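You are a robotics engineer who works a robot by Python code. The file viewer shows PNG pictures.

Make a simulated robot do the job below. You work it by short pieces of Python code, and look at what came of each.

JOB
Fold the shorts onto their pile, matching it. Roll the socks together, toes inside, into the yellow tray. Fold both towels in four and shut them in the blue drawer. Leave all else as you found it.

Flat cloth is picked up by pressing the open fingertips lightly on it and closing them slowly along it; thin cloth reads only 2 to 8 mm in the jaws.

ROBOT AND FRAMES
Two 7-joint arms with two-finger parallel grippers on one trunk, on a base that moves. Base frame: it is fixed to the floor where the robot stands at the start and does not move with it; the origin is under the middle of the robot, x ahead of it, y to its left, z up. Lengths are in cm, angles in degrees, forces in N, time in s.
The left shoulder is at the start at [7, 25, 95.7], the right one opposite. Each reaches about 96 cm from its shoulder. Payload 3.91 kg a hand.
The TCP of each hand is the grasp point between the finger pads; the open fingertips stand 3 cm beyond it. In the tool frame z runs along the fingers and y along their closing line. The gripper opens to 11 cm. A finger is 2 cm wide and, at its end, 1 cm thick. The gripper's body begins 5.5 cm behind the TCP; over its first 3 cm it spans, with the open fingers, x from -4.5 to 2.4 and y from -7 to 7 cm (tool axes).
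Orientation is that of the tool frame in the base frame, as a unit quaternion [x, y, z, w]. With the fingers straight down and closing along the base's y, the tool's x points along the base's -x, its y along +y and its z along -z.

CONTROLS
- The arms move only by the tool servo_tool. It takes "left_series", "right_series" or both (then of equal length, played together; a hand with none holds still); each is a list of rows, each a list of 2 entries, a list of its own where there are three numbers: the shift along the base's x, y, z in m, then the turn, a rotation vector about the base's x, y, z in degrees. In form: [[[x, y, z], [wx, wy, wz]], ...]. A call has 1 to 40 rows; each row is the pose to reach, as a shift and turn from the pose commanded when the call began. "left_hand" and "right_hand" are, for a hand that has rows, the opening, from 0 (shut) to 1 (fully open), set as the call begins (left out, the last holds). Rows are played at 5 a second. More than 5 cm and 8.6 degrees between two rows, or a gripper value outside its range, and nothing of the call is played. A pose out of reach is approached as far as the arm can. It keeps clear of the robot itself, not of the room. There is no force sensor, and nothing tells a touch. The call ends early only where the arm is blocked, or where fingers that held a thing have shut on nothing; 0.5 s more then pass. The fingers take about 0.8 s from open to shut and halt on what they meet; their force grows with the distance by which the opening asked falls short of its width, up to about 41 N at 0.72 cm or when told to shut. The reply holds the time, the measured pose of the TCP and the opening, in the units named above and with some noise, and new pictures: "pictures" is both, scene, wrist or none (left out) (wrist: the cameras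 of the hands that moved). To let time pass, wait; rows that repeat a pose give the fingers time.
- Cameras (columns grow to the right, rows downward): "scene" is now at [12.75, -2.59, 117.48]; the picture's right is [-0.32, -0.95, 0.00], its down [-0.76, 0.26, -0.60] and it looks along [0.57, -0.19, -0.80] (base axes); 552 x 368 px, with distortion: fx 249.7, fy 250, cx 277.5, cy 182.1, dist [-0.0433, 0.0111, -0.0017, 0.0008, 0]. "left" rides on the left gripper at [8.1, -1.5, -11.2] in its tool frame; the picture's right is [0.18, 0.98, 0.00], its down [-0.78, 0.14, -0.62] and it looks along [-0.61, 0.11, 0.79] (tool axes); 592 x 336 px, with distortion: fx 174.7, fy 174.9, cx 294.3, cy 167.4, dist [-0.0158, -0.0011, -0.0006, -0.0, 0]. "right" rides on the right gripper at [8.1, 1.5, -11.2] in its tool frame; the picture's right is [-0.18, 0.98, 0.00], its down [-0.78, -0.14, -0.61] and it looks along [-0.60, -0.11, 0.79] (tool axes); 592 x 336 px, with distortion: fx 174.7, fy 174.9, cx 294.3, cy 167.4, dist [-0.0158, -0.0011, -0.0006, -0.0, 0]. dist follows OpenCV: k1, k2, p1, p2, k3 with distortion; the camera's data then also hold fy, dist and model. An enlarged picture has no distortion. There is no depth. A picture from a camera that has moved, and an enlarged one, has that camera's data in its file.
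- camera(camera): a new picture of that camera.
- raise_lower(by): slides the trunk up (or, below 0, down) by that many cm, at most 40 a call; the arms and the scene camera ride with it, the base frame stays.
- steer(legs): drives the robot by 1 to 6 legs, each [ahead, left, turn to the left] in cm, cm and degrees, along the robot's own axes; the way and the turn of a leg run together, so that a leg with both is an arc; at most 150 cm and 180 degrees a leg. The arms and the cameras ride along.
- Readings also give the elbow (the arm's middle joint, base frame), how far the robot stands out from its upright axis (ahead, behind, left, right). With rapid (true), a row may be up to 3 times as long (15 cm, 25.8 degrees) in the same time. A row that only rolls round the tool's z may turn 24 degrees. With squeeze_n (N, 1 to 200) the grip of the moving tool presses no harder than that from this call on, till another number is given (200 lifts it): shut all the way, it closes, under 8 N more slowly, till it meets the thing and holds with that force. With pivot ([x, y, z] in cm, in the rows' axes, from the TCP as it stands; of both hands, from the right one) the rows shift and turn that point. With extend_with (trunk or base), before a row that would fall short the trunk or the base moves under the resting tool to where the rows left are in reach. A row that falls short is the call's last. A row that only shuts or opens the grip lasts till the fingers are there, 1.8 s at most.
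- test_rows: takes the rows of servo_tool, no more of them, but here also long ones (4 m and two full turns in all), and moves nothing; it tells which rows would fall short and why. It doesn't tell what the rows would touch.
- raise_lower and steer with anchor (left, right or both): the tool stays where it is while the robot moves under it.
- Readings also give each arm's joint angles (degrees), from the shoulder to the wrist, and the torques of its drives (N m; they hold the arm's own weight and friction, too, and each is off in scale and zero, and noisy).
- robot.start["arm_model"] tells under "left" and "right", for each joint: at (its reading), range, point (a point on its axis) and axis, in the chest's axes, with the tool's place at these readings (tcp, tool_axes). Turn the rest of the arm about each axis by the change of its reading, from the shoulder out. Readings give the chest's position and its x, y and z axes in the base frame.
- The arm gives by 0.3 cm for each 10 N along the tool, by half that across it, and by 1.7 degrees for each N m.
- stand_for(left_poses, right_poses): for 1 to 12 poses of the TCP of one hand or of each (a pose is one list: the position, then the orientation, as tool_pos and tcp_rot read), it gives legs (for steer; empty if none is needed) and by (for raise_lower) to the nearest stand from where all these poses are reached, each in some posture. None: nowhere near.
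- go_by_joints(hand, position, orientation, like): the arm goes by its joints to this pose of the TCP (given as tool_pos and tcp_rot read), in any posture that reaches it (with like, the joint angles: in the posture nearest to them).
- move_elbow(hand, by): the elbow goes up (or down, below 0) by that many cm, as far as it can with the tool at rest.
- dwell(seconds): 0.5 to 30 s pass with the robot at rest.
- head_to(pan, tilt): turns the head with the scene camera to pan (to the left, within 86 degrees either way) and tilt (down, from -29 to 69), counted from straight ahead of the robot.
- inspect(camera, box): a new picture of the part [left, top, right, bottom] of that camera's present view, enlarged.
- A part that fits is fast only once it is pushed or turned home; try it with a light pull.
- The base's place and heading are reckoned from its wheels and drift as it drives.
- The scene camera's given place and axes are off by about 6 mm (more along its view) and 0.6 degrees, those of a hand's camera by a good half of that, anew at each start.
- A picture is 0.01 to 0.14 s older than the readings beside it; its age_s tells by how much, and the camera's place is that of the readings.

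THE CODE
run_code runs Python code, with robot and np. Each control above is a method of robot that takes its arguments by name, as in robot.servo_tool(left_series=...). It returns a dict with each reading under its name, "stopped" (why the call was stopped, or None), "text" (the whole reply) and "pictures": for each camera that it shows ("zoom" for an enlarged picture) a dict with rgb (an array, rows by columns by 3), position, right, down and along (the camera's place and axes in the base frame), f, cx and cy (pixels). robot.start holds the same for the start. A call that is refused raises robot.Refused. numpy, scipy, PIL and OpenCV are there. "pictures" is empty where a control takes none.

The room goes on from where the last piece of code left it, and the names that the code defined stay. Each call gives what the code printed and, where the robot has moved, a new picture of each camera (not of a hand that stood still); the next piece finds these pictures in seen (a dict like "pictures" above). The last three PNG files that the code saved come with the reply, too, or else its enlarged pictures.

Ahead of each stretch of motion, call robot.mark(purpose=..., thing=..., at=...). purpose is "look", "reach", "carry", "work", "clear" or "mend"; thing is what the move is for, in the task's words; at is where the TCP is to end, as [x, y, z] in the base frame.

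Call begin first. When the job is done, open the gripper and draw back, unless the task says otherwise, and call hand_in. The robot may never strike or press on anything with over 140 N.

Request:
begin()

```text
The code runs in /workdir/runs/start0.
t: 0.0
left_tool_pos: [49.14, 9.98, 85.8]
left_tcp_rot: [-0.001, 1.0, 0.003, -0.004]
left_gripper_width: 11.0
left_joint angles: [96.6, 34.1, -83.1, 113.8, 99.5, -97.8, 80.7]
left_joint torques: [20.76, -1.57, 8.67, -1.52, 0.18, -0.05, -0.27]
left_elbow: [40.99, 45.79, 99.91]
right_tool_pos: [45.37, -35.54, 80.95]
right_tcp_rot: [0.001, 1.0, 0.0, -0.004]
right_gripper_width: 11.0
right_joint angles: [86.8, 73.0, -78.8, 123.8, 94.0, -97.5, 51.1]
right_joint torques: [15.21, 2.79, 8.51, 0.02, -0.01, -0.11, 0.03]
right_elbow: [20.48, -62.7, 95.4]
trunk travel left (down, up): [-39.2, 54.8]
robot x, y, heading: [-0.07, -0.03, -0.1]
stands out: [54.0, 29.0, 52.0, 70.0]
chest position: [0.33, -0.08, 95.68]
chest axes: [[1.0, 0.0, -0.0034], [0.0, 1.0, 0.0009], [0.0034, -0.0009, 1.0]]
head pan, tilt: [-18.6, 53.1]
at 0 s; pictures: scene, right, left
```

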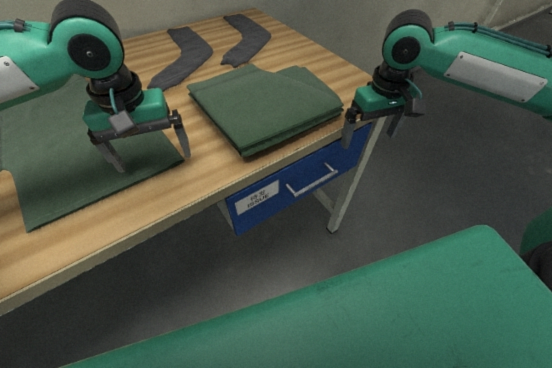

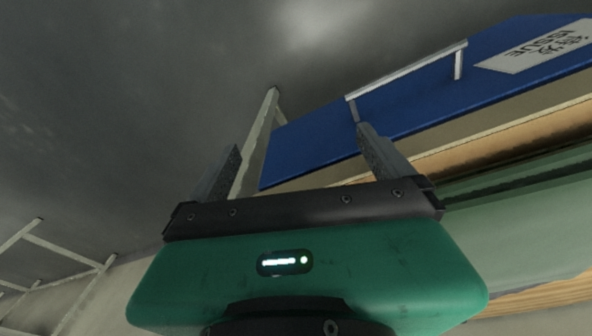

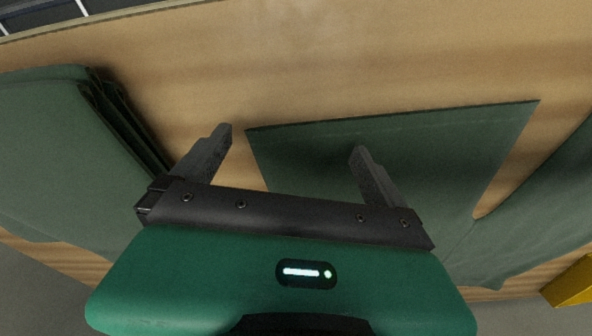

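```python
import json, os
from PIL import Image
print(robot.start.keys())
for k,v in robot.start.items():
    if k not in ('pictures','text'): print(k, v)
print({k:{kk:(vv if kk!='rgb' else vv.shape) for kk,vv in v.items()} for k,v in robot.start['pictures'].items()})
def save(p,name,scale=2):
    im=Image.fromarray(p['rgb'] if isinstance(p,dict) else p)
    if scale!=1: im=im.resize((int(im.width*scale),int(im.height*scale)),Image.LANCZOS)
    im.save(name)
P0=robot.start['pictures']
robot.mark(purpose="look",thing="table with shorts, socks, towels",at=[49.14,9.98,85.8])
r=robot.head_to(pan=25,tilt=40)
print(r['text'])
S1=r['pictures']['scene']
save(S1,'s1.png')
save(P0['scene'],'s0.png')
```

```text
dict_keys(['stopped', 'text', 't', 'left_tool_pos', 'left_tcp_rot', 'left_gripper_width', 'left_joint angles', 'left_joint torques', 'left_elbow', 'right_tool_pos', 'right_tcp_rot', 'right_gripper_width', 'right_joint angles', 'right_joint torques', 'right_elbow', 'trunk travel left (down, up)', 'robot x, y, heading', 'stands out', 'chest position', 'chest axes', 'head pan, tilt', 'pictures', 'arm_model'])
stopped None
t 0.0
left_tool_pos [49.14, 9.98, 85.8]
left_tcp_rot [-0.001, 1.0, 0.003, -0.004]
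left_gripper_width 11.0
left_joint angles [96.6, 34.1, -83.1, 113.8, 99.5, -97.8, 80.7]
left_joint torques [20.76, -1.57, 8.67, -1.52, 0.18, -0.05, -0.27]
left_elbow [40.99, 45.79, 99.91]
right_tool_pos [45.37, -35.54, 80.95]
right_tcp_rot [0.001, 1.0, 0.0, -0.004]
right_gripper_width 11.0
right_joint angles [86.8, 73.0, -78.8, 123.8, 94.0, -97.5, 51.1]
right_joint torques [15.21, 2.79, 8.51, 0.02, -0.01, -0.11, 0.03]
right_elbow [20.48, -62.7, 95.4]
trunk travel left (down, up) [-39.2, 54.8]
robot x, y, heading [-0.07, -0.03, -0.1]
stands out [54.0, 29.0, 52.0, 70.0]
chest position [0.33, -0.08, 95.68]
chest axes [[1.0, 0.0, -0.0034], [0.0, 1.0, 0.0009], [0.0034, -0.0009, 1.0]]
head pan, tilt [-18.6, 53.1]
arm_model {'left': {'at': [96.59, 34.11, -83.11, 113.79, 99.47, -97.77, 80.69], 'range': [[-66.0, 170.0], [-23.0, 147.0], [-147.0, 147.0], [2.0, 144.0], [-164.0, 164.0], [-115.0, 115.0], [-172.0, 172.0]], 'point': [[6.67, 17.53, 0.04], [6.67, 25.09, 0.03], [16.54, 31.82, 1.2], [40.63, 45.88, 4.3], [44.48, 34.66, 6.17], [48.54, 10.05, 9.46], [48.54, 10.08, 3.96]], 'axis': [[0.0, -1.0, 0.0009], [-0.1181, 0.0009, 0.993], [-0.8221, -0.5609, -0.0973], [0.1841, -0.1002, -0.9778], [-0.1613, 0.9782, -0.1306], [-0.9867, -0.1627, -0.0008], [0.0, -0.0047, 1.0]], 'slides': [False, False, False, False, False, False, False], 'tcp': [48.54, 10.14, -9.54], 'tool_axes': [[-1.0, -0.0009, 0.0], [-0.0009, 1.0, 0.0047], [0.0, 0.0047, -1.0]]}, 'right': {'at': [86.82, 73.04, -78.84, 123.82, 94.02, -97.48, 51.11], 'range': [[-66.0, 170.0], [-23.0, 147.0], [-147.0, 147.0], [2.0, 144.0], [-164.0, 164.0], [-115.0, 115.0], [-172.0, 172.0]], 'point': [[6.67, -17.35, 0.07], [6.67, -24.91, 0.08], [10.16, -36.39, -0.09], [20.21, -62.6, -0.2], [29.15, -54.75, 1.45], [44.87, -35.37, 4.66], [44.86, -35.38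, -0.84]], 'axis': [[0.0, -1.0, 0.0009], [-0.052, -0.0009, -0.9986], [0.2912, -0.9565, -0.0143], [-0.1338, -0.0555, 0.9894], [0.6248, 0.7702, 0.1277], [0.7767, -0.6299, -0.0012], [-0.0025, -0.0011, -1.0]], 'slides': [False, False, False, False, False, False, False], 'tcp': [44.82, -35.39, -14.34], 'tool_axes': [[-1.0, 0.0026, 0.0025], [0.0026, 1.0, -0.0011], [-0.0025, -0.0011, -1.0]]}}
{'scene': {'position': array([ 12.75,  -2.59, 117.48]), 'right': array([-3.196e-01, -9.476e-01,  2.000e-04]), 'down': array([-0.76  ,  0.2562, -0.5973]), 'along': array([ 0.5659, -0.191 , -0.802 ]), 'f': 249.7, 'cx': 277.5, 'cy': 182.1, 'fy': 250.0, 'dist': array([-0.0433,  0.0111, -0.0017,  0.0008,  0.    ]), 'model': 'radial', 'age_s': 0.046, 'rgb': (368, 552, 3)}, 'right': {'position': array([ 37.36, -34.05,  92.11]), 'right': array([ 0.1819,  0.9833, -0.0012]), 'down': array([ 0.7807, -0.1436,  0.6082]), 'along': array([ 0.5979, -0.1115, -0.7937]), 'f': 174.7, 'cx': 294.3, 'cy': 167.4, 'fy': 174.9, 'dist': array([-0.0158, -0.0011, -0.0006, -0.    ,  0.    ]), 'model': 'radial', 'age_s': 0.026, 'rgb': (336, 592, 3)}, 'left': {'position': array([41.08,  8.48, 97.1 ]), 'right': array([-0.1778,  0.984 ,  0.0075]), 'down': array([0.78  , 0.1363, 0.6109]), 'along': array([ 0.6001,  0.1144, -0.7917]), 'f': 174.7, 'cx': 294.3, 'cy': 167.4, 'fy': 174.9, 'dist': array([-0.0158, -0.0011, -0.0006, -0.    ,  0.    ]), 'model': 'radial', 'age_s': 0.052, 'rgb': (336, 592, 3)}}
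t: 1.5
left_tool_pos: [49.14, 9.93, 85.83]
left_tcp_rot: [-0.001, 1.0, 0.003, -0.004]
left_gripper_width: 11.0
left_joint angles: [96.6, 34.0, -83.1, 113.7, 99.5, -97.8, 80.7]
left_joint torques: [21.06, -1.25, 8.97, -1.73, 0.16, -0.13, -0.31]
left_elbow: [41.0, 45.69, 99.89]
right_tool_pos: [45.36, -35.58, 80.94]
right_tcp_rot: [0.002, 1.0, 0.001, -0.005]
right_gripper_width: 11.0
right_joint angles: [86.8, 73.1, -78.8, 123.8, 94.1, -97.5, 51.0]
right_joint torques: [15.47, 2.96, 8.62, -0.23, -0.05, -0.13, 0.04]
right_elbow: [20.48, -62.7, 95.4]
trunk travel left (down, up): [-39.2, 54.8]
robot x, y, heading: [-0.07, -0.03, -0.1]
stands out: [54.0, 29.0, 52.0, 70.0]
chest position: [0.33, -0.08, 95.68]
chest axes: [[1.0, 0.0, -0.0034], [0.0, 1.0, 0.0009], [0.0034, -0.0009, 1.0]]
head pan, tilt: [24.9, 40.0]
at 2 s; pictures: scene, s1.png, s0.png
```

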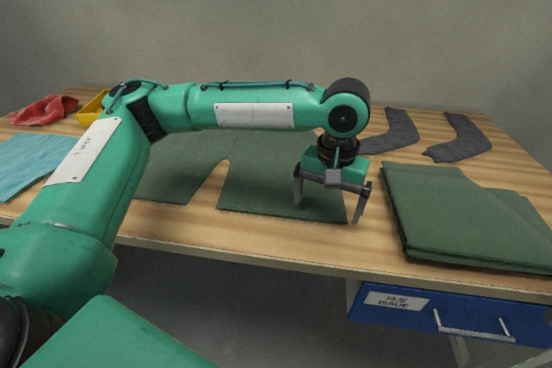

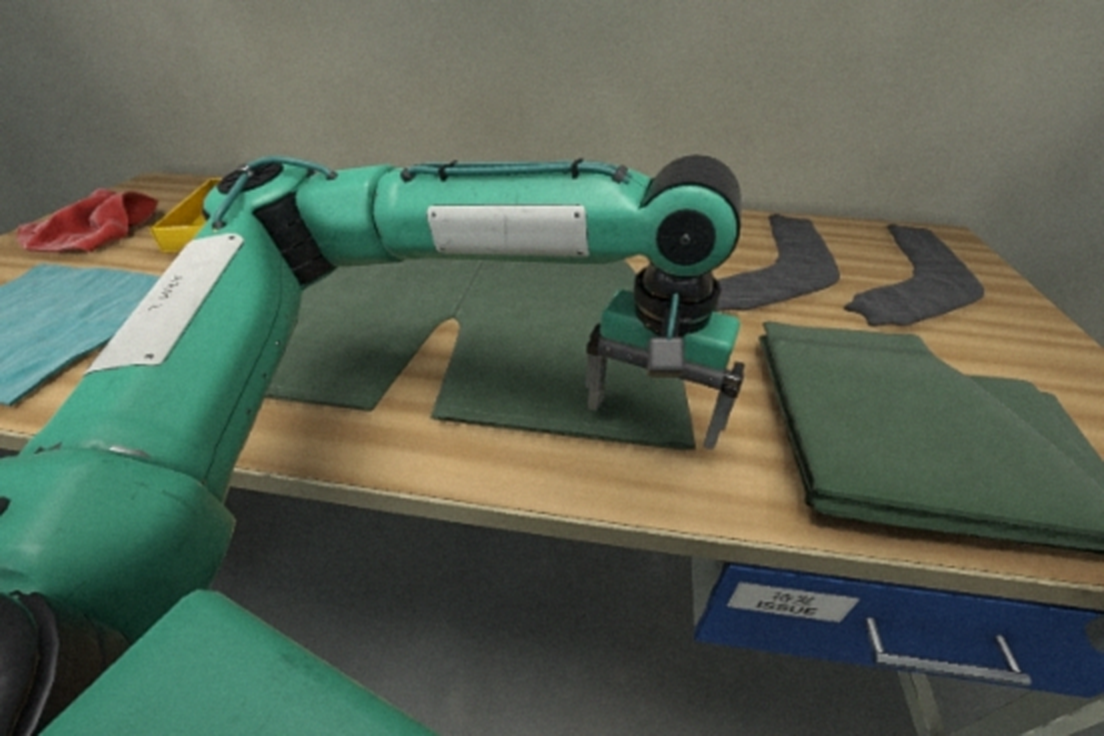

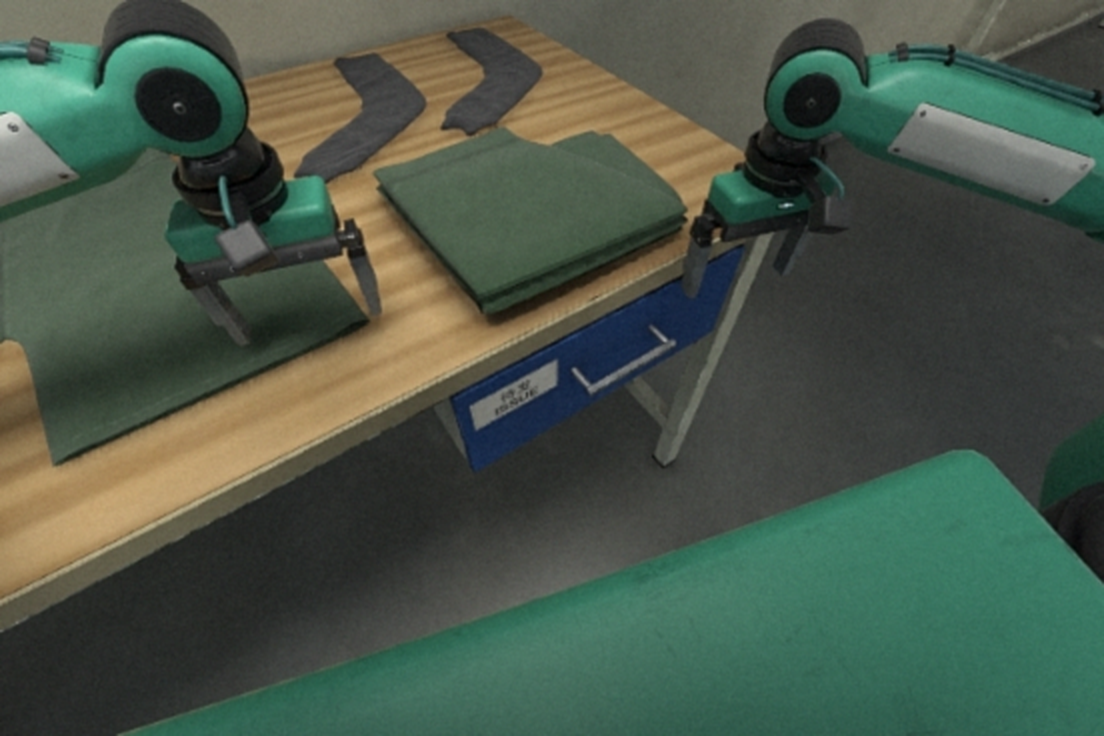

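```python
import cv2
from scipy.spatial.transform import Rotation as Rot
def K(p): return np.array([[p['f'],0,p['cx']],[0,p.get('fy',p['f']),p['cy']],[0,0,1.]])
def Dd(p):
    d=p.get('dist',None)
    return np.zeros(5) if d is None else np.array(d,float)
def Rc(p): return np.array([p['right'],p['down'],p['along']],float)
def ray(p,u,v):
    x=cv2.undistortPoints(np.array([[[u,v]]],float),K(p),Dd(p))[0,0]
    d=Rc(p).T@np.array([x[0],x[1],1.]); return np.array(p['position'],float), d/np.linalg.norm(d)
def onz(p,u,v,z):
    o,d=ray(p,u,v); return o+d*(z-o[2])/d[2]
def proj(p,X):
    X=np.atleast_2d(np.array(X,float)); c=(X-np.array(p['position']))@Rc(p).T
    x=c[:,0]/c[:,2]; y=c[:,1]/c[:,2]; k1,k2,p1,p2,k3=Dd(p); r2=x*x+y*y
    s=1+k1*r2+k2*r2*r2+k3*r2**3
    xd=x*s+2*p1*x*y+p2*(r2+2*x*x); yd=y*s+p1*(r2+2*y*y)+2*p2*x*y
    uv=np.c_[p['f']*xd+p['cx'],p.get('fy',p['f'])*yd+p['cy']]
    uv[(c[:,2]<=0)|(r2>6)]=-1e4
    return uv
def tri(*obs):
    A=np.zeros((3,3));b=np.zeros(3);rs=[]
    for p,u,v in obs:
        o,d=ray(p,u,v);M=np.eye(3)-np.outer(d,d);A+=M;b+=M@o;rs.append((o,M))
    X=np.linalg.solve(A,b); return X.round(2),[round(float(np.linalg.norm(M@(X-o))),2) for o,M in rs]
from PIL import ImageDraw
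def ortho(p,z,xr,yr,name=None,res=8,grid=10):
    # top view: up = +x, left=+y
    xs=np.arange(xr[1],xr[0],-1/res); ys=np.arange(yr[1],yr[0],-1/res)
    Xg,Yg=np.meshgrid(xs,ys,indexing='ij')
    uv=proj(p,np.c_[Xg.ravel(),Yg.ravel(),np.full(Xg.size,z)]).reshape(len(xs),len(ys),2).astype(np.float32)
    im=cv2.remap(np.ascontiguousarray(p['rgb']),uv[...,0],uv[...,1],cv2.INTER_CUBIC)
    if name:
        I=Image.fromarray(im); d=ImageDraw.Draw(I,'RGBA')
        for x in range(int(np.ceil(xr[0]/grid))*grid,int(xr[1])+1,grid):
            r=(xr[1]-x)*res; d.line([(0,r),(I.width,r)],fill=(255,255,255,70)); d.text((2,r-11),str(x),fill=(255,255,0,255))
        for y in range(int(np.ceil(yr[0]/grid))*grid,int(yr[1])+1,grid):
            c=(yr[1]-y)*res; d.line([(c,0),(c,I.height)],fill=(255,255,255,70)); d.text((c+2,2),str(y),fill=(255,255,0,255))
        I.save(name)
    return im
np.set_printoptions(precision=2,suppress=True)
print(tri((P0['scene'],27,231.5),(P0['left'],540,99.5),(S1,216,208)))
print(tri((P0['scene'],184,161),(P0['left'],245,129),(S1,347,224)))
print('handle',tri((P0['scene'],296,196),(P0['right'],466,44),(S1,439,329)),tri((P0['scene'],337,172),(P0['right'],346,97),(S1,514,340)))
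z=robot.inspect(camera='scene',box=[360,140,552,290])['pictures']['zoom'];print(z['rgb'].shape); save(z,'z1.png',1)
z2=robot.inspect(camera='left',box=[0,40,200,260])['pictures']['zoom'];save(z2,'z2.png',1)
```

```text
(array([41.35, 30.67, 81.65]), [0.34, 0.26, 0.32])
(array([50.11,  4.79, 79.76]), [0.27, 0.1, 0.18])
handle (array([ 41.18, -16.41,  69.88]), [0.25, 0.09, 0.24]) (array([ 44.72, -28.85,  69.54]), [0.1, 0.05, 0.08])
(372, 552, 3)
at 2 s; pictures: z1.png, z2.png
```

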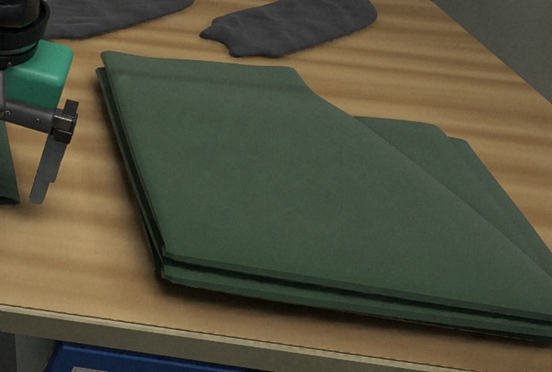

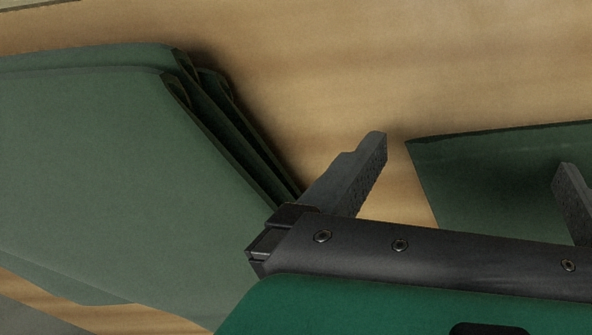

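```python
robot.mark(purpose="look",thing="table with shorts, socks, towels",at=[49.14,9.98,115.8])
r=robot.raise_lower(by=30)
print(r['text'])
S2=robot.camera(camera='scene')['pictures']['scene']
L2=robot.camera(camera='left')['pictures']['left']
R2=robot.camera(camera='right')['pictures']['right']
save(S2,'s2.png');save(L2,'l2.png');save(R2,'r2.png')
```

```text
t: 6.0
left_tool_pos: [49.23, 9.91, 115.69]
left_tcp_rot: [-0.001, 1.0, 0.003, -0.004]
left_gripper_width: 11.0
left_joint angles: [97.0, 34.0, -83.4, 113.7, 99.8, -97.7, 80.7]
left_joint torques: [21.4, -1.67, 9.29, -0.7, 0.33, -0.22, -0.18]
left_elbow: [41.0, 45.71, 129.89]
right_tool_pos: [45.46, -35.62, 110.89]
right_tcp_rot: [0.002, 1.0, 0.001, -0.005]
right_gripper_width: 11.0
right_joint angles: [87.8, 73.2, -79.7, 123.8, 94.4, -97.4, 51.0]
right_joint torques: [16.21, 2.46, 8.6, -0.08, 0.04, -0.17, 0.05]
right_elbow: [20.51, -62.72, 125.31]
trunk travel left (down, up): [-69.2, 24.8]
robot x, y, heading: [-0.07, -0.03, -0.1]
stands out: [54.0, 29.0, 52.0, 70.0]
chest position: [0.46, -0.11, 125.45]
chest axes: [[1.0, 0.0, -0.0037], [0.0, 1.0, 0.001], [0.0037, -0.001, 1.0]]
head pan, tilt: [24.9, 40.0]
at 6 s; pictures: scene, right, left, s2.png, l2.png, r2.png
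```

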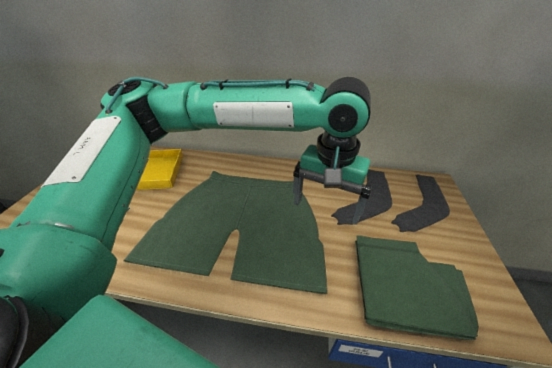

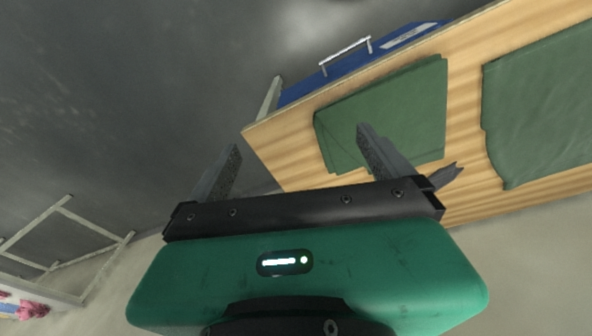

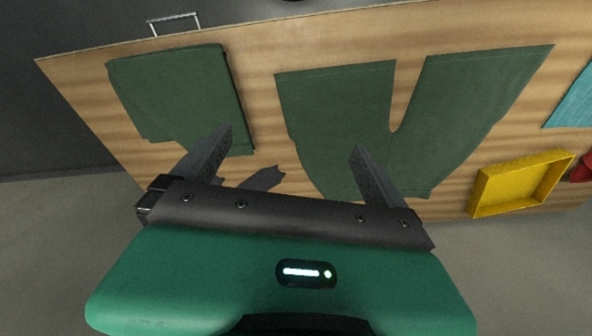

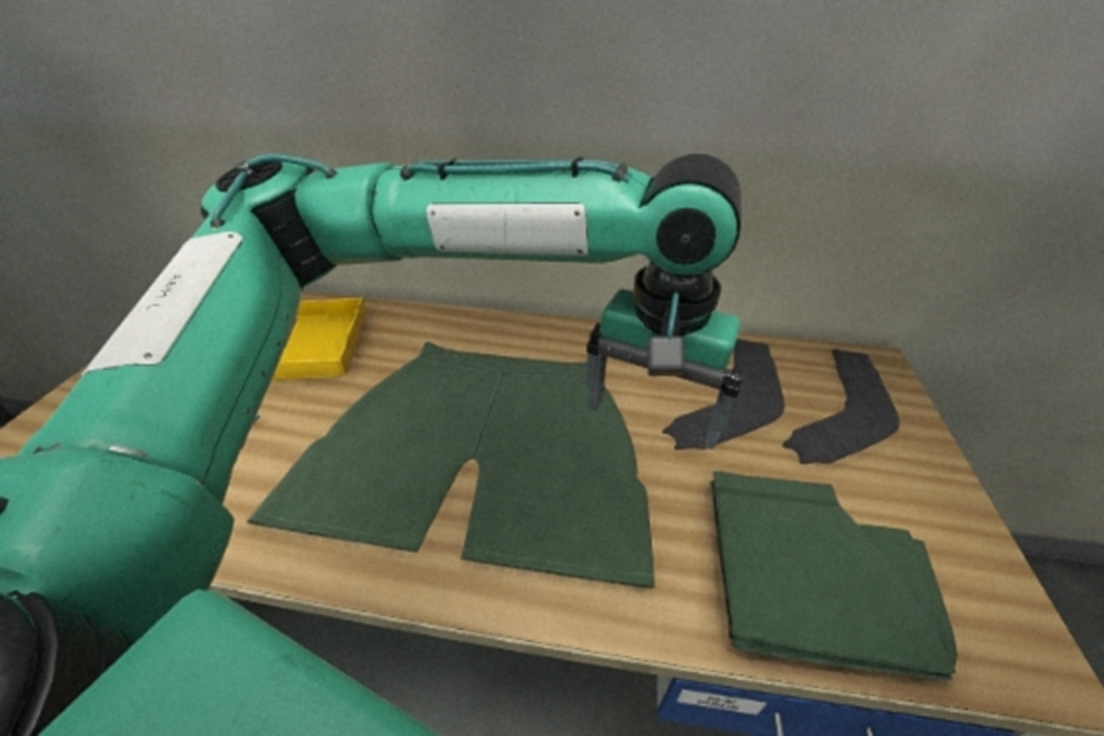

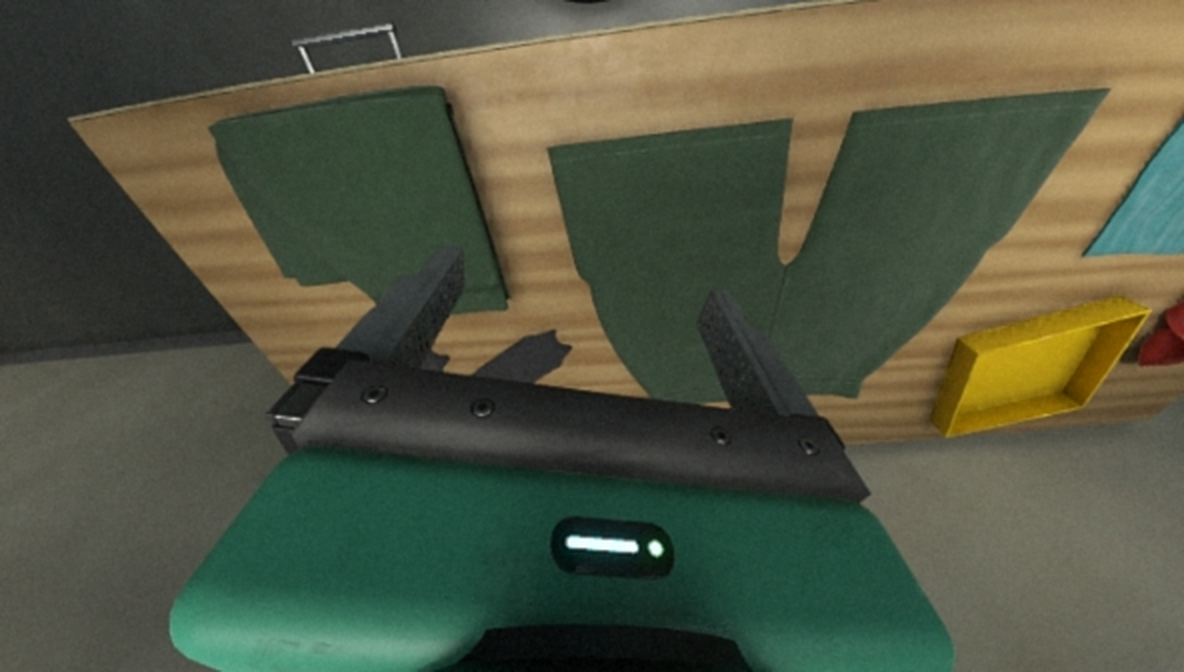

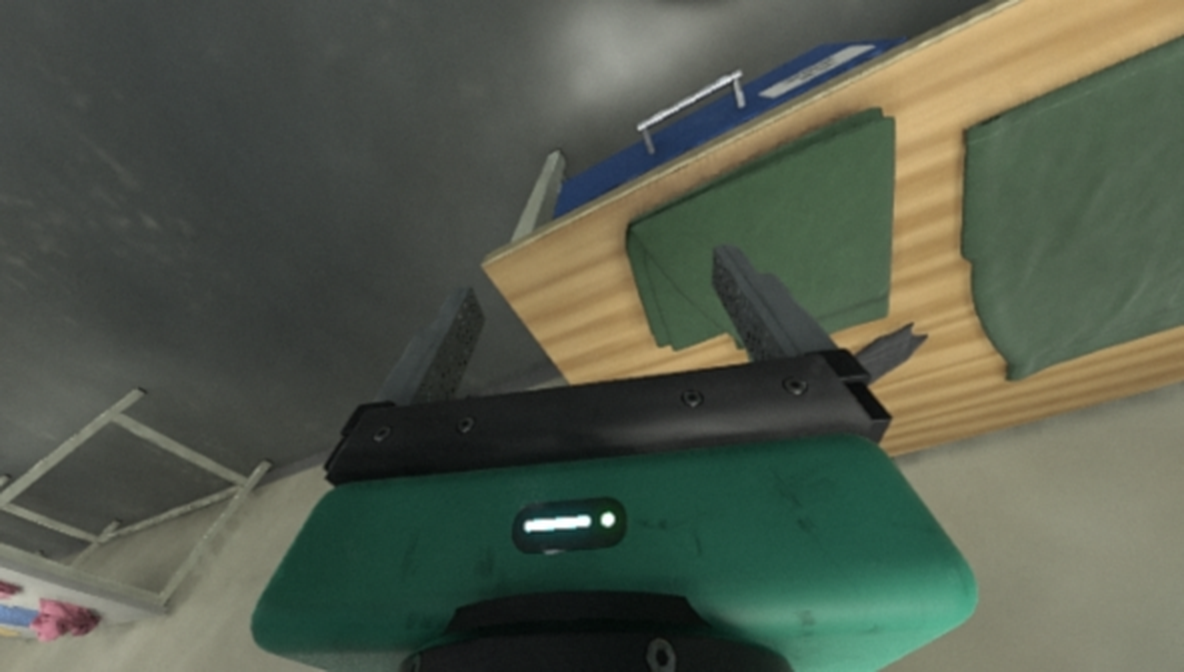

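```python
print(tri((S2,653/2,587/2),(L2,549/2,148/2),(R2,964/2,131/2),(P0['scene'],184,161),(S1,347,224)))
print(tri((S2,463/2,558/2),(L2,792/2,119/2),(P0['scene'],27,231.5),(S1,216,208)))
print(tri((S2,417/2,551/2),(L2,853/2,113/2),(S1,186,204.5)))
print(tri((S2,248/2,521/2),(L2,1110/2,89/2)))
print('corner',tri((L2,69/2,120/2),(R2,483/2,264/2)))
print('far corner',tri((S2,901/2,349/2),(S1,969/2,227/2),(P0['scene'],513/2,16/2)))
ortho(S2,79,(25,135),(-55,90),'o1.png',res=8)
z=robot.inspect(camera='scene',box=[340,225,500,350])['pictures']['zoom']; ZP=z; save(z,'z1.png',2)
z2=robot.inspect(camera='left',box=[90,30,270,170])['pictures']['zoom'];save(z2,'z2.png',2)
```

```text
(array([49.74,  4.97, 79.79]), [0.27, 0.51, 0.35, 0.6, 0.15])
(array([41.68, 31.57, 80.93]), [0.22, 0.83, 0.67, 0.28])
(array([39.67, 38.5 , 80.81]), [0.17, 0.56, 0.48])
(array([31.68, 63.99, 83.06]), [0.35, 0.35])
corner (array([ 55.76, -52.02,  79.05]), [0.35, 0.35])
far corner (array([126.91, -31.36,  79.02]), [0.33, 0.27, 0.59])
at 6 s; pictures: o1.png, z1.png, z2.png
```

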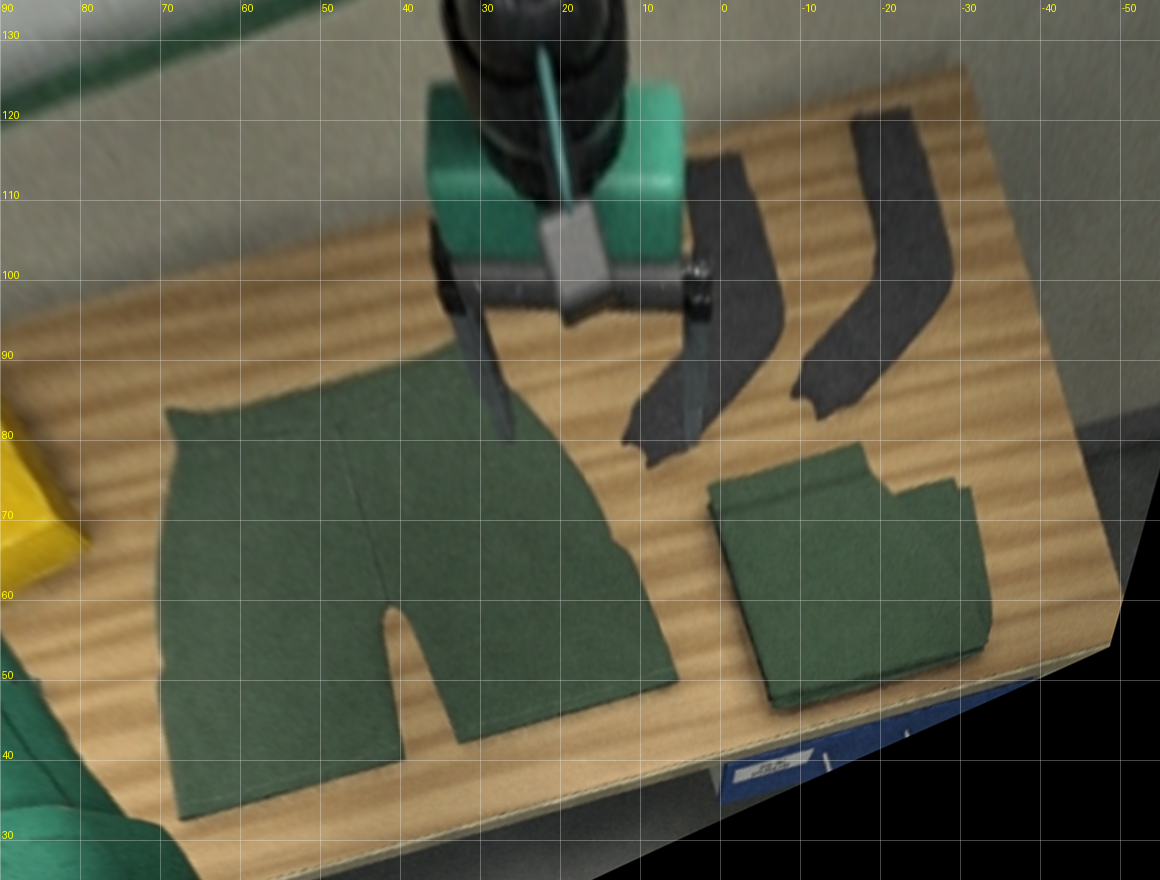

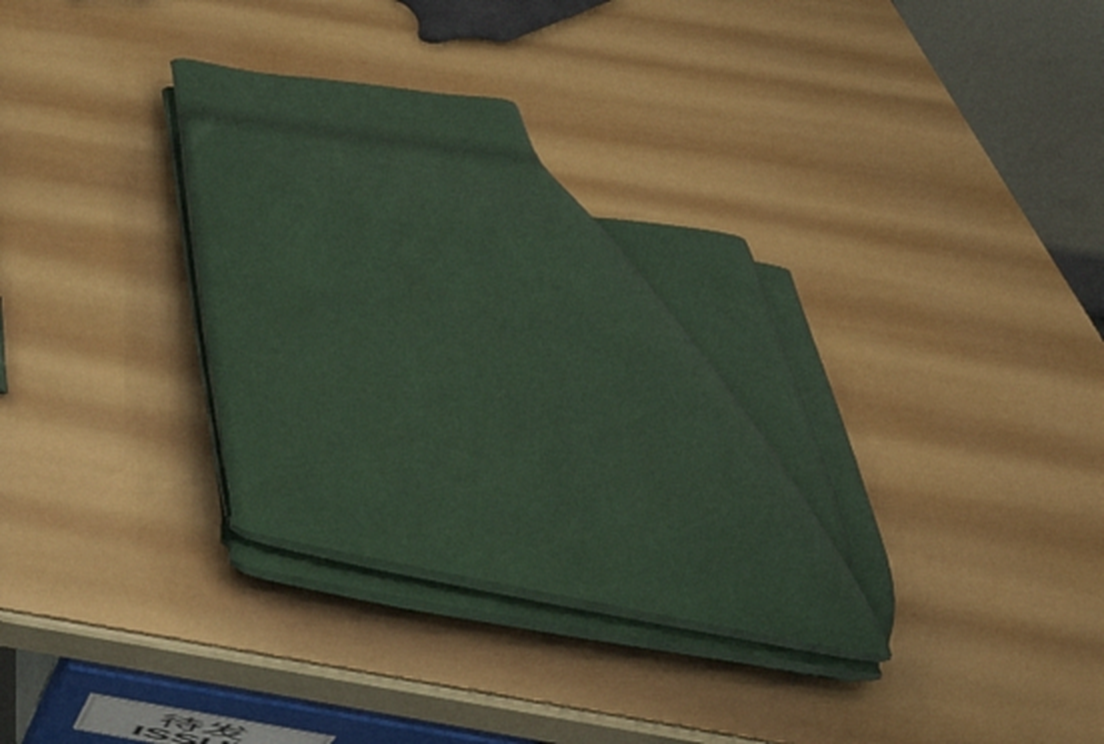

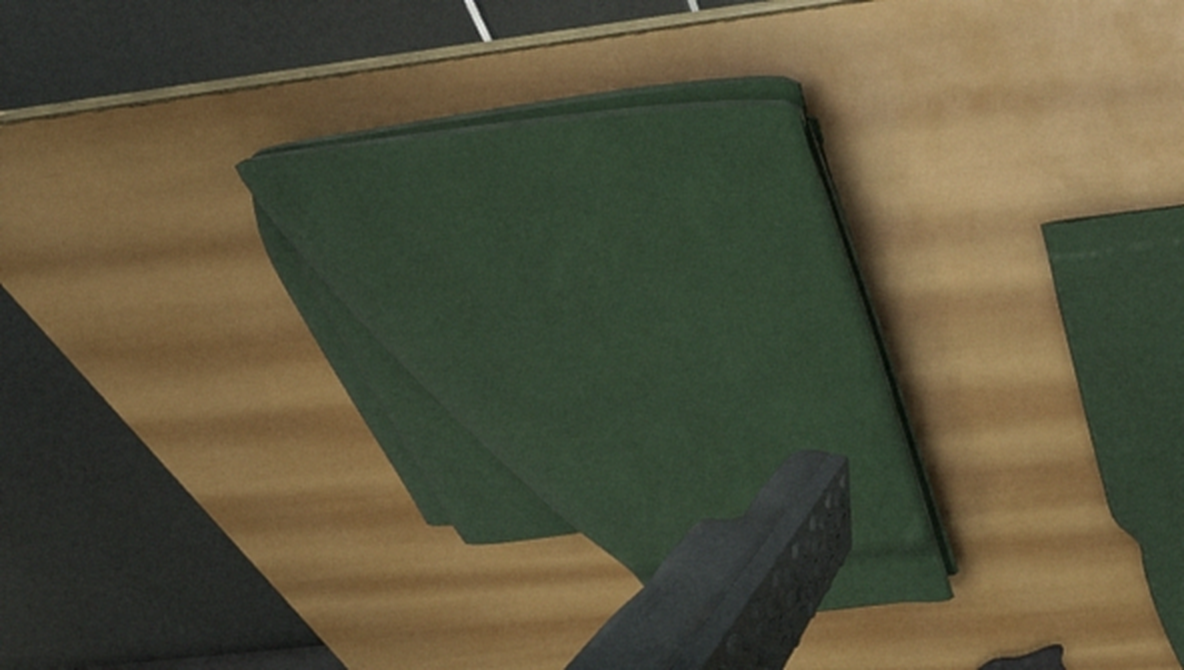

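```python
def zoom(cam,box,name,s=2,gain=1.0):
    z=robot.inspect(camera=cam,box=box)['pictures']['zoom']
    im=z['rgb']
    if gain!=1: im=(255*np.clip((im/255.)**(1/gain),0,1)).astype(np.uint8)
    save(im,name,s); return z
ZS=zoom('scene',[325,160,460,245],'z1.png',2,1.4)
ZH=zoom('scene',[115,160,335,305],'z2.png',2,1.3)
ZL=zoom('left',[440,30,592,230],'z3.png',2)
```

```text
at 6 s; pictures: z1.png, z2.png, z3.png
```

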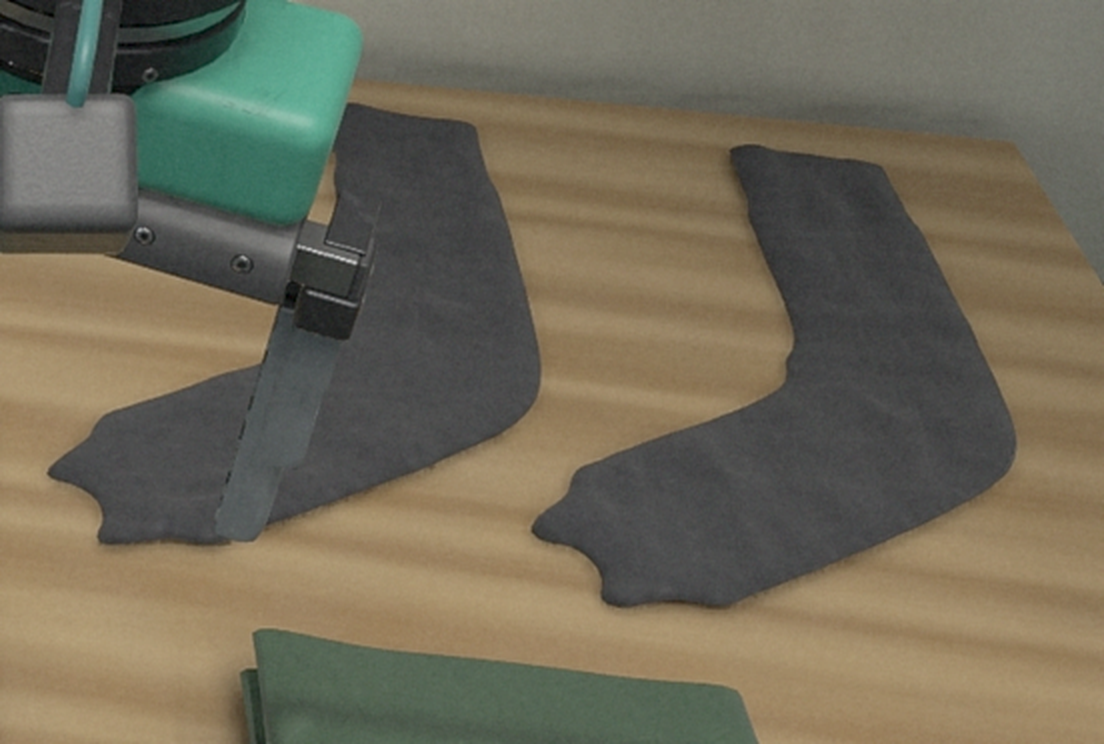

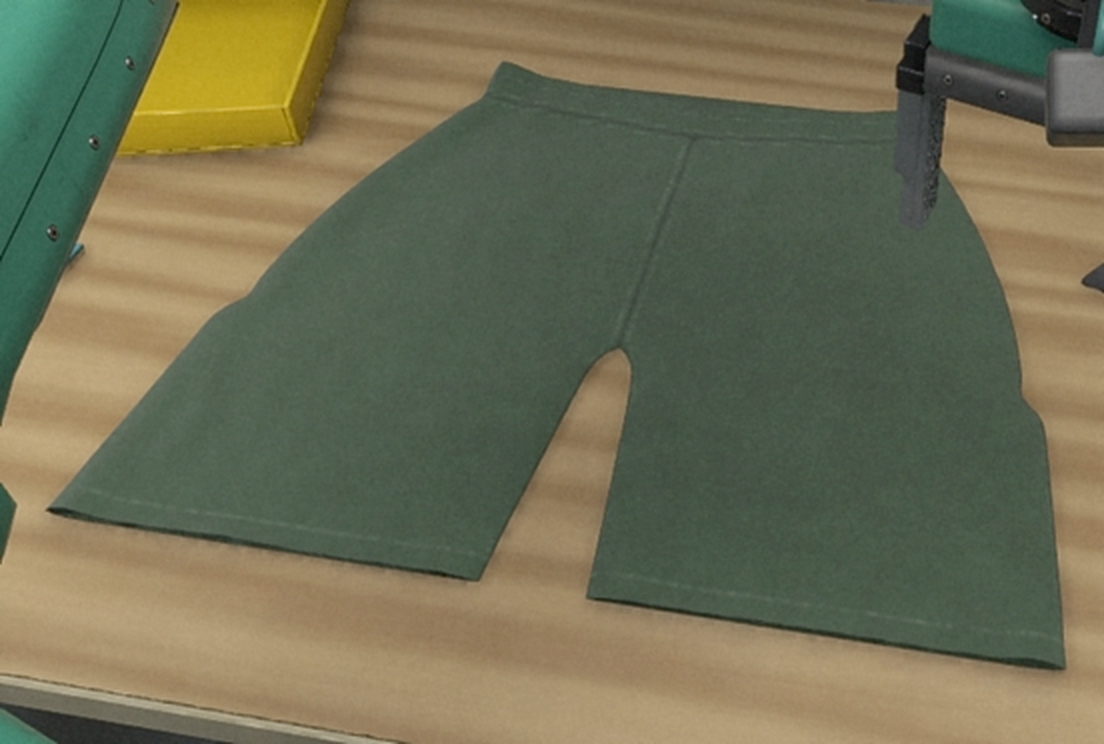

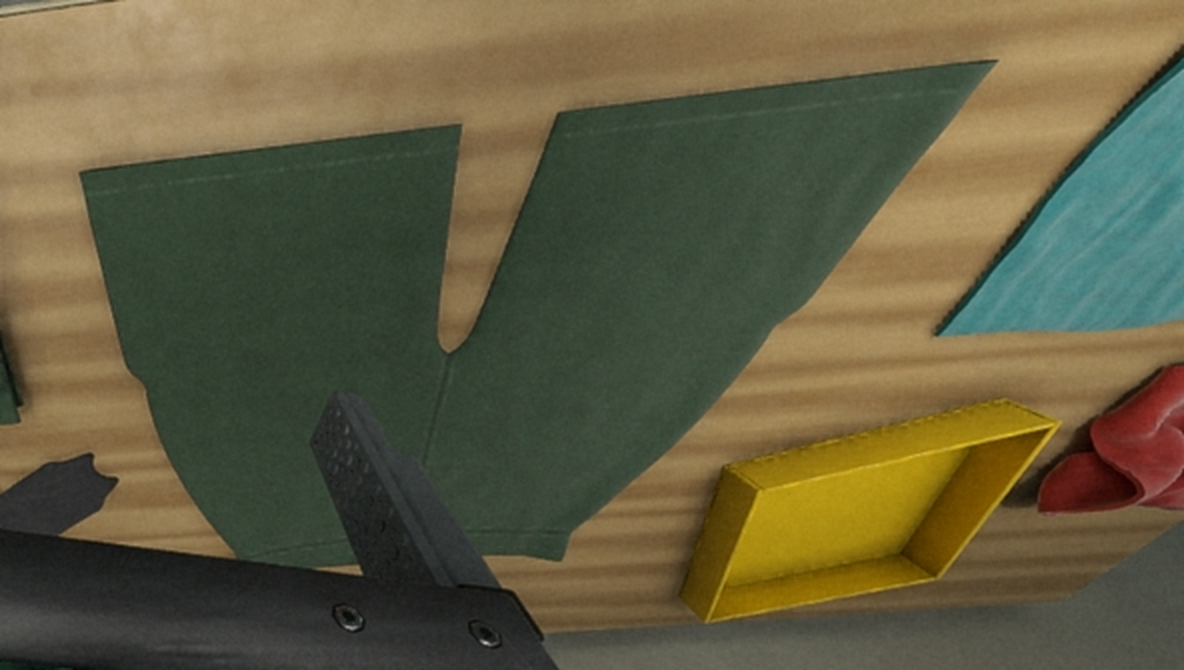

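```python
import time
TZ=79.0
# table front edge
a=onz(L2,69/2,120/2,TZ); b=onz(L2,860/2,2/2,TZ); print(a,b,np.degrees(np.arctan2(-(b-a)[0],(b-a)[1])))
a=onz(S2,215/2,587/2,TZ); b=onz(S2,1100/2,724/2,TZ); print(a,b,np.degrees(np.arctan2(-(a-b)[0],(a-b)[1])))
TH=np.radians(15.5)
def Rz(a): return Rot.from_euler('z',a,degrees=True)
RT=Rz(15.5)
def T2B(p): return RT.apply(np.array(p,float))
def B2T(p): return RT.inv().apply(np.array(p,float))
for n,(u,v) in dict(hemLo=(48,510),hemLi=(479,580),hemRi=(588,597),hemRo=(1066,667),crotch=(620,347),waistL=(503,62),waistC=(700,100),notchL=(230,305),notchR=(1033,408)).items():
    print(n,B2T(onz(ZH,u/2,v/2,TZ+.3)))
print('waistR',B2T(onz(R2,1010/2,380/2,TZ+.3)))
# chest front edge
for zz in (100,103,106): print(zz,onz(P0['scene'],280,293,zz),onz(P0['scene'],480,226,zz))
r=robot.test_rows(left_series=[[[0.1,0,0],[0,0,0]],[[0.5,0,-0.3],[0,0,0]]],right_series=[[[0.0,0.2,0],[0,0,0]],[[0.0,0.45,0],[0,0,0]]])
print(r)
```

```text
[ 56.13 -52.31  79.  ] [30.58 35.11 79.  ] 16.292511631850456
[22.68 62.51 79.  ] [ 55.42 -48.72  79.  ] 16.405475141762246
hemLo [49.11 56.02 79.3 ]
hemLi [49.02 26.87 79.3 ]
hemRi [49.04 19.95 79.3 ]
hemRo [49.4  -8.61 79.3 ]
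crotch [67.87 23.52 79.3 ]
waistL [98.77 44.01 79.3 ]
waistC [96.27 24.47 79.3 ]
notchL [67.   53.56 79.3 ]
notchR [67.32 -6.16 79.3 ]
waistR [97.79  5.06 79.3 ]
100 [ 16.38  -3.99 100.  ] [ 15.87 -20.49 100.  ]
103 [ 15.75  -3.75 103.  ] [ 15.34 -17.42 103.  ]
106 [ 15.13  -3.51 106.  ] [ 14.8  -14.35 106.  ]
{'stopped': None, 'text': 'left hand would fall short: row 2 (row 2: the arm is stretched; short by 21.2 cm and 0.0 degrees; no clear posture reaches the last pose from here; it does with the base 30.0 cm ahead and 0.0 to the left; with extend_with the robot looks for a place from which the rows are in reach)\nright hand would fall short: row 2 (row 2: the arm would meet the other arm; short by 4.6 cm and 0.0 degrees; the last pose is in reach with the trunk moved by 20.0 cm; with extend_with the robot looks for a place from which the rows are in reach)', 'left hand would fall short': 'row 2 (row 2: the arm is stretched; short by 21.2 cm and 0.0 degrees; no clear posture reaches the last pose from here; it does with the base 30.0 cm ahead and 0.0 to the left; with extend_with the robot looks for a place from which the rows are in reach)', 'right hand would fall short': 'row 2 (row 2: the arm would meet the other arm; short by 4.6 cm and 0.0 degrees; the last pose is in reach with the trunk moved by 20.0 cm; with extend_with the robot looks for a place from which the rows are in reach)', 'pictures': {}}
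at 6 s; pictures: scene
```

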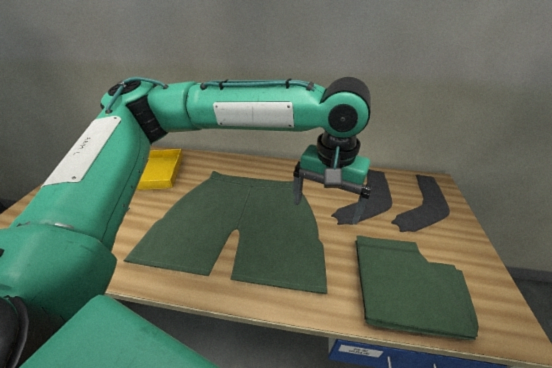

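```python
RT=Rz(16.3)
AM=robot.start['arm_model']
def rod(a,t):
    Kx=np.array([[0,-a[2],a[1]],[a[2],0,-a[0]],[-a[1],a[0],0]]); return np.eye(3)+np.sin(t)*Kx+(1-np.cos(t))*Kx@Kx
MD={h:dict(at=np.array(AM[h]['at']),rng=np.array(AM[h]['range']),pt=np.array(AM[h]['point']),ax=np.array(AM[h]['axis'])/np.linalg.norm(AM[h]['axis'],axis=1)[:,None],tcp=np.array(AM[h]['tcp']),R=Rot.from_matrix(np.array(AM[h]['tool_axes']).T).as_matrix()) for h in ('left','right')}
def fk(h,q):
    m=MD[h];R=np.eye(3);t=np.zeros(3);P=[];A=[]
    for i in range(7):
        P.append(R@m['pt'][i]+t);A.append(R@m['ax'][i])
        Ri=rod(m['ax'][i],np.radians(q[i]-m['at'][i])); t=R@(m['pt'][i]-Ri@m['pt'][i])+t; R=R@Ri
    return R@m['tcp']+t,R@m['R'],np.array(P),np.array(A)
def ik(h,p,R,q0,it=60,qpref=None):
    m=MD[h];q=np.array(q0,float)
    for k in range(it):
        x,Rx,P,A=fk(h,q)
        e=np.r_[p-x,20*Rot.from_matrix(R@Rx.T).as_rotvec()]
        if np.linalg.norm(e)<0.03: break
        J=np.r_[np.cross(A,x-P).T,20*A.T]
        free=np.ones(7,bool)
        for _ in range(3):
            Jf=J*free; dq=Jf.T@np.linalg.solve(Jf@Jf.T+1.0*np.eye(6),e)
            dq=np.degrees(dq); dq*=min(1,15/max(1e-9,abs(dq).max()))
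            bad=((q+dq<m['rng'][:,0]+2)&(dq<0))|((q+dq>m['rng'][:,1]-2)&(dq>0))
            if not (bad&free).any(): break
            free&=~bad
        q=np.clip(q+dq,m['rng'][:,0]+2,m['rng'][:,1]-2)
    return q,np.linalg.norm(e)
R0=Rot.from_quat([0,1,0,0])
def ori(yaw=0,fwd=0,side=0):
    """table frame. yaw about z; fwd: fingers point toward +u by this angle; side: fingers point toward +v"""
    return Rot.from_euler('x',side,degrees=True)*Rot.from_euler('y',-fwd,degrees=True)*Rz(yaw)*R0
print(ori(0,30,0).apply([0,0,1]),ori(0,0,30).apply([0,0,1]))
def segd(a,b,c,d):
    s=np.linspace(0,1,9)[:,None]; P=a+(b-a)*s; w=d-c; t=np.clip((P-c)@w/(w@w),0,1)[:,None]; return np.linalg.norm(P-c-t*w,axis=1).min()
def elbows(S,W,n=24):
    d=np.linalg.norm(W-S);L1,L2=40.05,37.05
    if d>76.3 or d<25: return []
    e=(W-S)/d;a=(L1*L1-L2*L2+d*d)/(2*d);r=np.sqrt(max(0,L1*L1-a*a));x=np.cross(e,[0,0,1]);x/=np.linalg.norm(x);y=np.cross(x,e)
    return [S+a*e+r*(np.cos(t)*x+np.sin(t)*y) for t in np.radians(np.arange(-30,211,30))]
def caps(h,tip,R,base,zs):
    bu,bv,bh=base; S=np.array([bu,bv,zs])+Rz(bh).apply([7,25 if h=='left' else -25,0]); z=R.apply([0,0,1]); W=tip-22*z
    out=[]
    for E in elbows(S,W):
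        el=Rz(-bh).apply(E-S); 
        if (el[1] if h=='left' else -el[1])<-0.35*max(el[0],0): continue
        f=(W-E)/37.05
        if f@z<np.cos(np.radians(112)): continue
        c=[(S,E,6.5),(E,W,5.5),(W,tip-9*z,6.5)]
        ch=[np.array([bu,bv,zs])+Rz(bh).apply([3,s*10,-5]) for s in (1,-1)]
        cl=min(segd(a,b,*ch)-r-14 for a,b,r in c[1:])
        out.append((c,cl))
    return out
def clear(tl,Rl,tr,Rr,base,zs):
    A=caps('left',tl,Rl,base,zs);B=caps('right',tr,Rr,base,zs)
    if not A or not B: return -99
    return max(min(ca,cb,min(segd(a,b,c,d)-r-s for a,b,r in x for c,d,s in y)) for x,ca in A[::2] for y,cb in B[::2])
def arc(u,r,t,ax=23.0,e=1.6):
    c,s=np.cos(t),np.sin(t);k=(abs(c)**e+abs(s)**e)**(-1/e); return np.array([u,ax+r*k*c,TZ+r*k*s])
res=[];t0=time.time()
for far in ('left','right'):
  for bu in (14,19):
    for bv in range(0,51,8):
      for bh in (-30,-15,0,15,30):
        for zs in (112,125,138):
          for lean in (25,45):
            best=99
            for t in np.radians([0,180,45,135,90]):
                a=(arc(95,17,t),ori(0,lean,0)); b=(arc(52,29,t),ori(0,0,20*t/np.pi))
                c=clear(*a,*b,(bu,bv,bh),zs) if far=='left' else clear(*b,*a,(bu,bv,bh),zs)
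                best=min(best,c)
                if best<-3: break
            if best>-3: res.append((round(best,1),far,bu,bv,bh,zs,lean))
print(time.time()-t0); res.sort(reverse=True); print(*res[:30],sep='\n')
```

```text
[ 0.5   0.   -0.87] [ 0.    0.5  -0.87]
1.0125815868377686
(np.float64(5.8), 'left', 19, 48, -30, 112, 45)
at 6 s; pictures: none, as the robot has not moved
```

```python
def reachd(h,tip,R,base,zs):
    bu,bv,bh=base; S=np.array([bu,bv,zs])+Rz(bh).apply([7,25 if h=='left' else -25,0]); return np.linalg.norm(tip-22*R.apply([0,0,1])-S)
res=[];t0=time.time()
for far in ('left','right'):
  for bu in (12,17):
    for bv in range(-8,61,4):
      for bh in (-45,-30,-15,0,15,30,45):
        for zs in (112,122,132):
          for lean in (25,40):
            cs=[];ds=[]
            for t in np.radians([0,45,90,135,180]):
                a=(arc(94,17,t),ori(0,lean,0)); b=(arc(52,29,t),ori(0,0,15*t/np.pi))
                d=reachd(far,*a,(bu,bv,bh),zs); ds.append(d)
                cs.append(-99 if d>76.3 else (clear(*a,*b,(bu,bv,bh),zs) if far=='left' else clear(*b,*a,(bu,bv,bh),zs)))
            res.append((far,bu,bv,bh,zs,lean,np.round(cs,1),np.round(ds,0)))
print(time.time()-t0)
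for nm,sl in (('all',slice(0,5)),('first',slice(0,3)),('second',slice(2,5))):
    print(nm)
    for x in sorted(res,key=lambda x:-min(x[6][sl].min(),2*(77-x[7][sl].max())))[:12]: print(x)
```

```text
12.957098245620728
all
('left', 12, -8, -45, 112, 25, array([-99, -99, -99, -99, -99]), array([63., 58., 53., 51., 52.]))
('left', 12, -8, -45, 112, 40, array([-99, -99, -99, -99, -99]), array([60., 54., 49., 46., 48.]))
('left', 12, -8, -45, 122, 25, array([-99, -99, -99, -99, -99]), array([65., 59., 54., 52., 55.]))
('left', 12, -8, -45, 122, 40, array([-99, -99, -99, -99, -99]), array([63., 56., 50., 48., 52.]))
('left', 12, -8, -45, 132, 25, array([-99, -99, -99, -99, -99]), array([70., 62., 56., 55., 60.]))
('left', 12, -8, -45, 132, 40, array([-99, -99, -99, -99, -99]), array([68., 59., 52., 52., 58.]))
('left', 12, -8, -30, 112, 25, array([-99. , -99. , -99. , -99. ,  14.3]), array([63., 59., 56., 54., 56.]))
('left', 12, -8, -30, 112, 40, array([-99. , -99. , -99. , -99. ,  14.3]), array([60., 55., 51., 50., 52.]))
('left', 12, -8, -30, 122, 25, array([-99. , -99. , -99. , -99. ,  17.6]), array([66., 60., 56., 55., 59.]))
('left', 12, -8, -30, 122, 40, array([-99. , -99. , -99. , -99. ,  17.6]), array([63., 57., 52., 52., 56.]))
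('left', 12, -8, -30, 132, 25, array([-99., -99., -99., -99.,  21.]), array([70., 63., 58., 58., 64.]))
('left', 12, -8, -30, 132, 40, array([-99. , -99. , -99. , -99. ,  19.1]), array([68., 60., 54., 55., 61.]))
first
('right', 12, 8, 45, 112, 25, array([ 21.8,  20.4,  16.6, -99. , -99. ]), array([68., 63., 57., 53., 53.]))
('left', 17, 60, -45, 132, 25, array([ 18.4,  15.9,  19.7, -99. , -99. ]), array([65., 63., 69., 79., 87.]))
('right', 17, 4, 45, 112, 25, array([ 21.8,  20.4,  15.3, -99. , -99. ]), array([68., 62., 55., 50., 49.]))
('left', 17, 60, -45, 132, 40, array([ 16. ,  15.3,  15.2, -99. , -99. ]), array([63., 61., 67., 77., 86.]))
('right', 12, 4, 45, 112, 40, array([ 17.3,  15.8,  15.2, -99. , -99. ]), array([68., 62., 55., 50., 50.]))
('right', 12, 8, 45, 112, 40, array([ 17.3,  15.8,  15.2, -99. , -99. ]), array([66., 60., 53., 48., 49.]))
('right', 17, 0, 45, 112, 40, array([ 17.3,  15.8,  15.2, -99. , -99. ]), array([68., 62., 54., 47., 47.]))
('right', 17, 4, 45, 112, 40, array([ 17.3,  15.8,  15.2, -99. , -99. ]), array([65., 59., 51., 46., 46.]))
('right', 12, 8, 45, 122, 40, array([ 17.3,  15.8,  15.1, -99. , -99. ]), array([69., 61., 54., 51., 53.]))
('right', 17, 8, 30, 112, 40, array([ 17.3,  15.8,  15.1, -99. , -99. ]), array([69., 63., 55., 50., 50.]))
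('right', 12, 12, 30, 112, 40, array([ 17.3,  15.8,  15. , -99. , -99. ]), array([69., 64., 57., 53., 53.]))
('right', 12, 16, 30, 112, 40, array([ 17.3,  15.8,  14.8, -99. , -99. ]), array([67., 61., 55., 52., 53.]))
second
('left', 12, 36, -45, 112, 25, array([-99. , -99. ,  17.1,  21.2,  23.7]), array([52., 52., 56., 62., 67.]))
('left', 17, 44, -45, 112, 25, array([-99. , -99. ,  18.2,  21.2,  23.7]), array([50., 51., 56., 64., 69.]))
('left', 12, 28, -30, 112, 25, array([-99. , -99. ,  15.9,  21.2,  23.7]), array([56., 56., 59., 64., 69.]))
('left', 17, 40, -45, 112, 25, array([-99. , -99. ,  15.5,  21.2,  23.7]), array([49., 49., 54., 61., 66.]))
('left', 12, 28, -30, 112, 40, array([-99. , -99. ,  15.2,  16.4,  19.1]), array([52., 51., 54., 60., 66.]))
('left', 12, 32, -30, 112, 40, array([-99. , -99. ,  15.2,  16.4,  19.1]), array([53., 52., 56., 63., 68.]))
('left', 12, 36, -45, 112, 40, array([-99. , -99. ,  15.2,  16.4,  19.1]), array([49., 48., 52., 59., 64.]))
('left', 12, 36, -45, 122, 40, array([-99. , -99. ,  15.2,  16.4,  19.1]), array([53., 50., 53., 60., 67.]))
('left', 12, 40, -45, 112, 40, array([-99. , -99. ,  15.2,  16.4,  19.1]), array([50., 49., 54., 61., 67.]))
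('left', 17, 36, -30, 112, 40, array([-99. , -99. ,  15.2,  16.4,  19.1]), array([49., 49., 54., 61., 67.]))
('left', 17, 40, -45, 112, 40, array([-99. , -99. ,  15.2,  16.4,  19.1]), array([45., 45., 50., 57., 64.]))
('left', 17, 44, -45, 112, 40, array([-99. , -99. ,  15.2,  16.4,  19.1]), array([46., 46., 53., 60., 67.]))
at 6 s; pictures: none, as the robot has not moved
```

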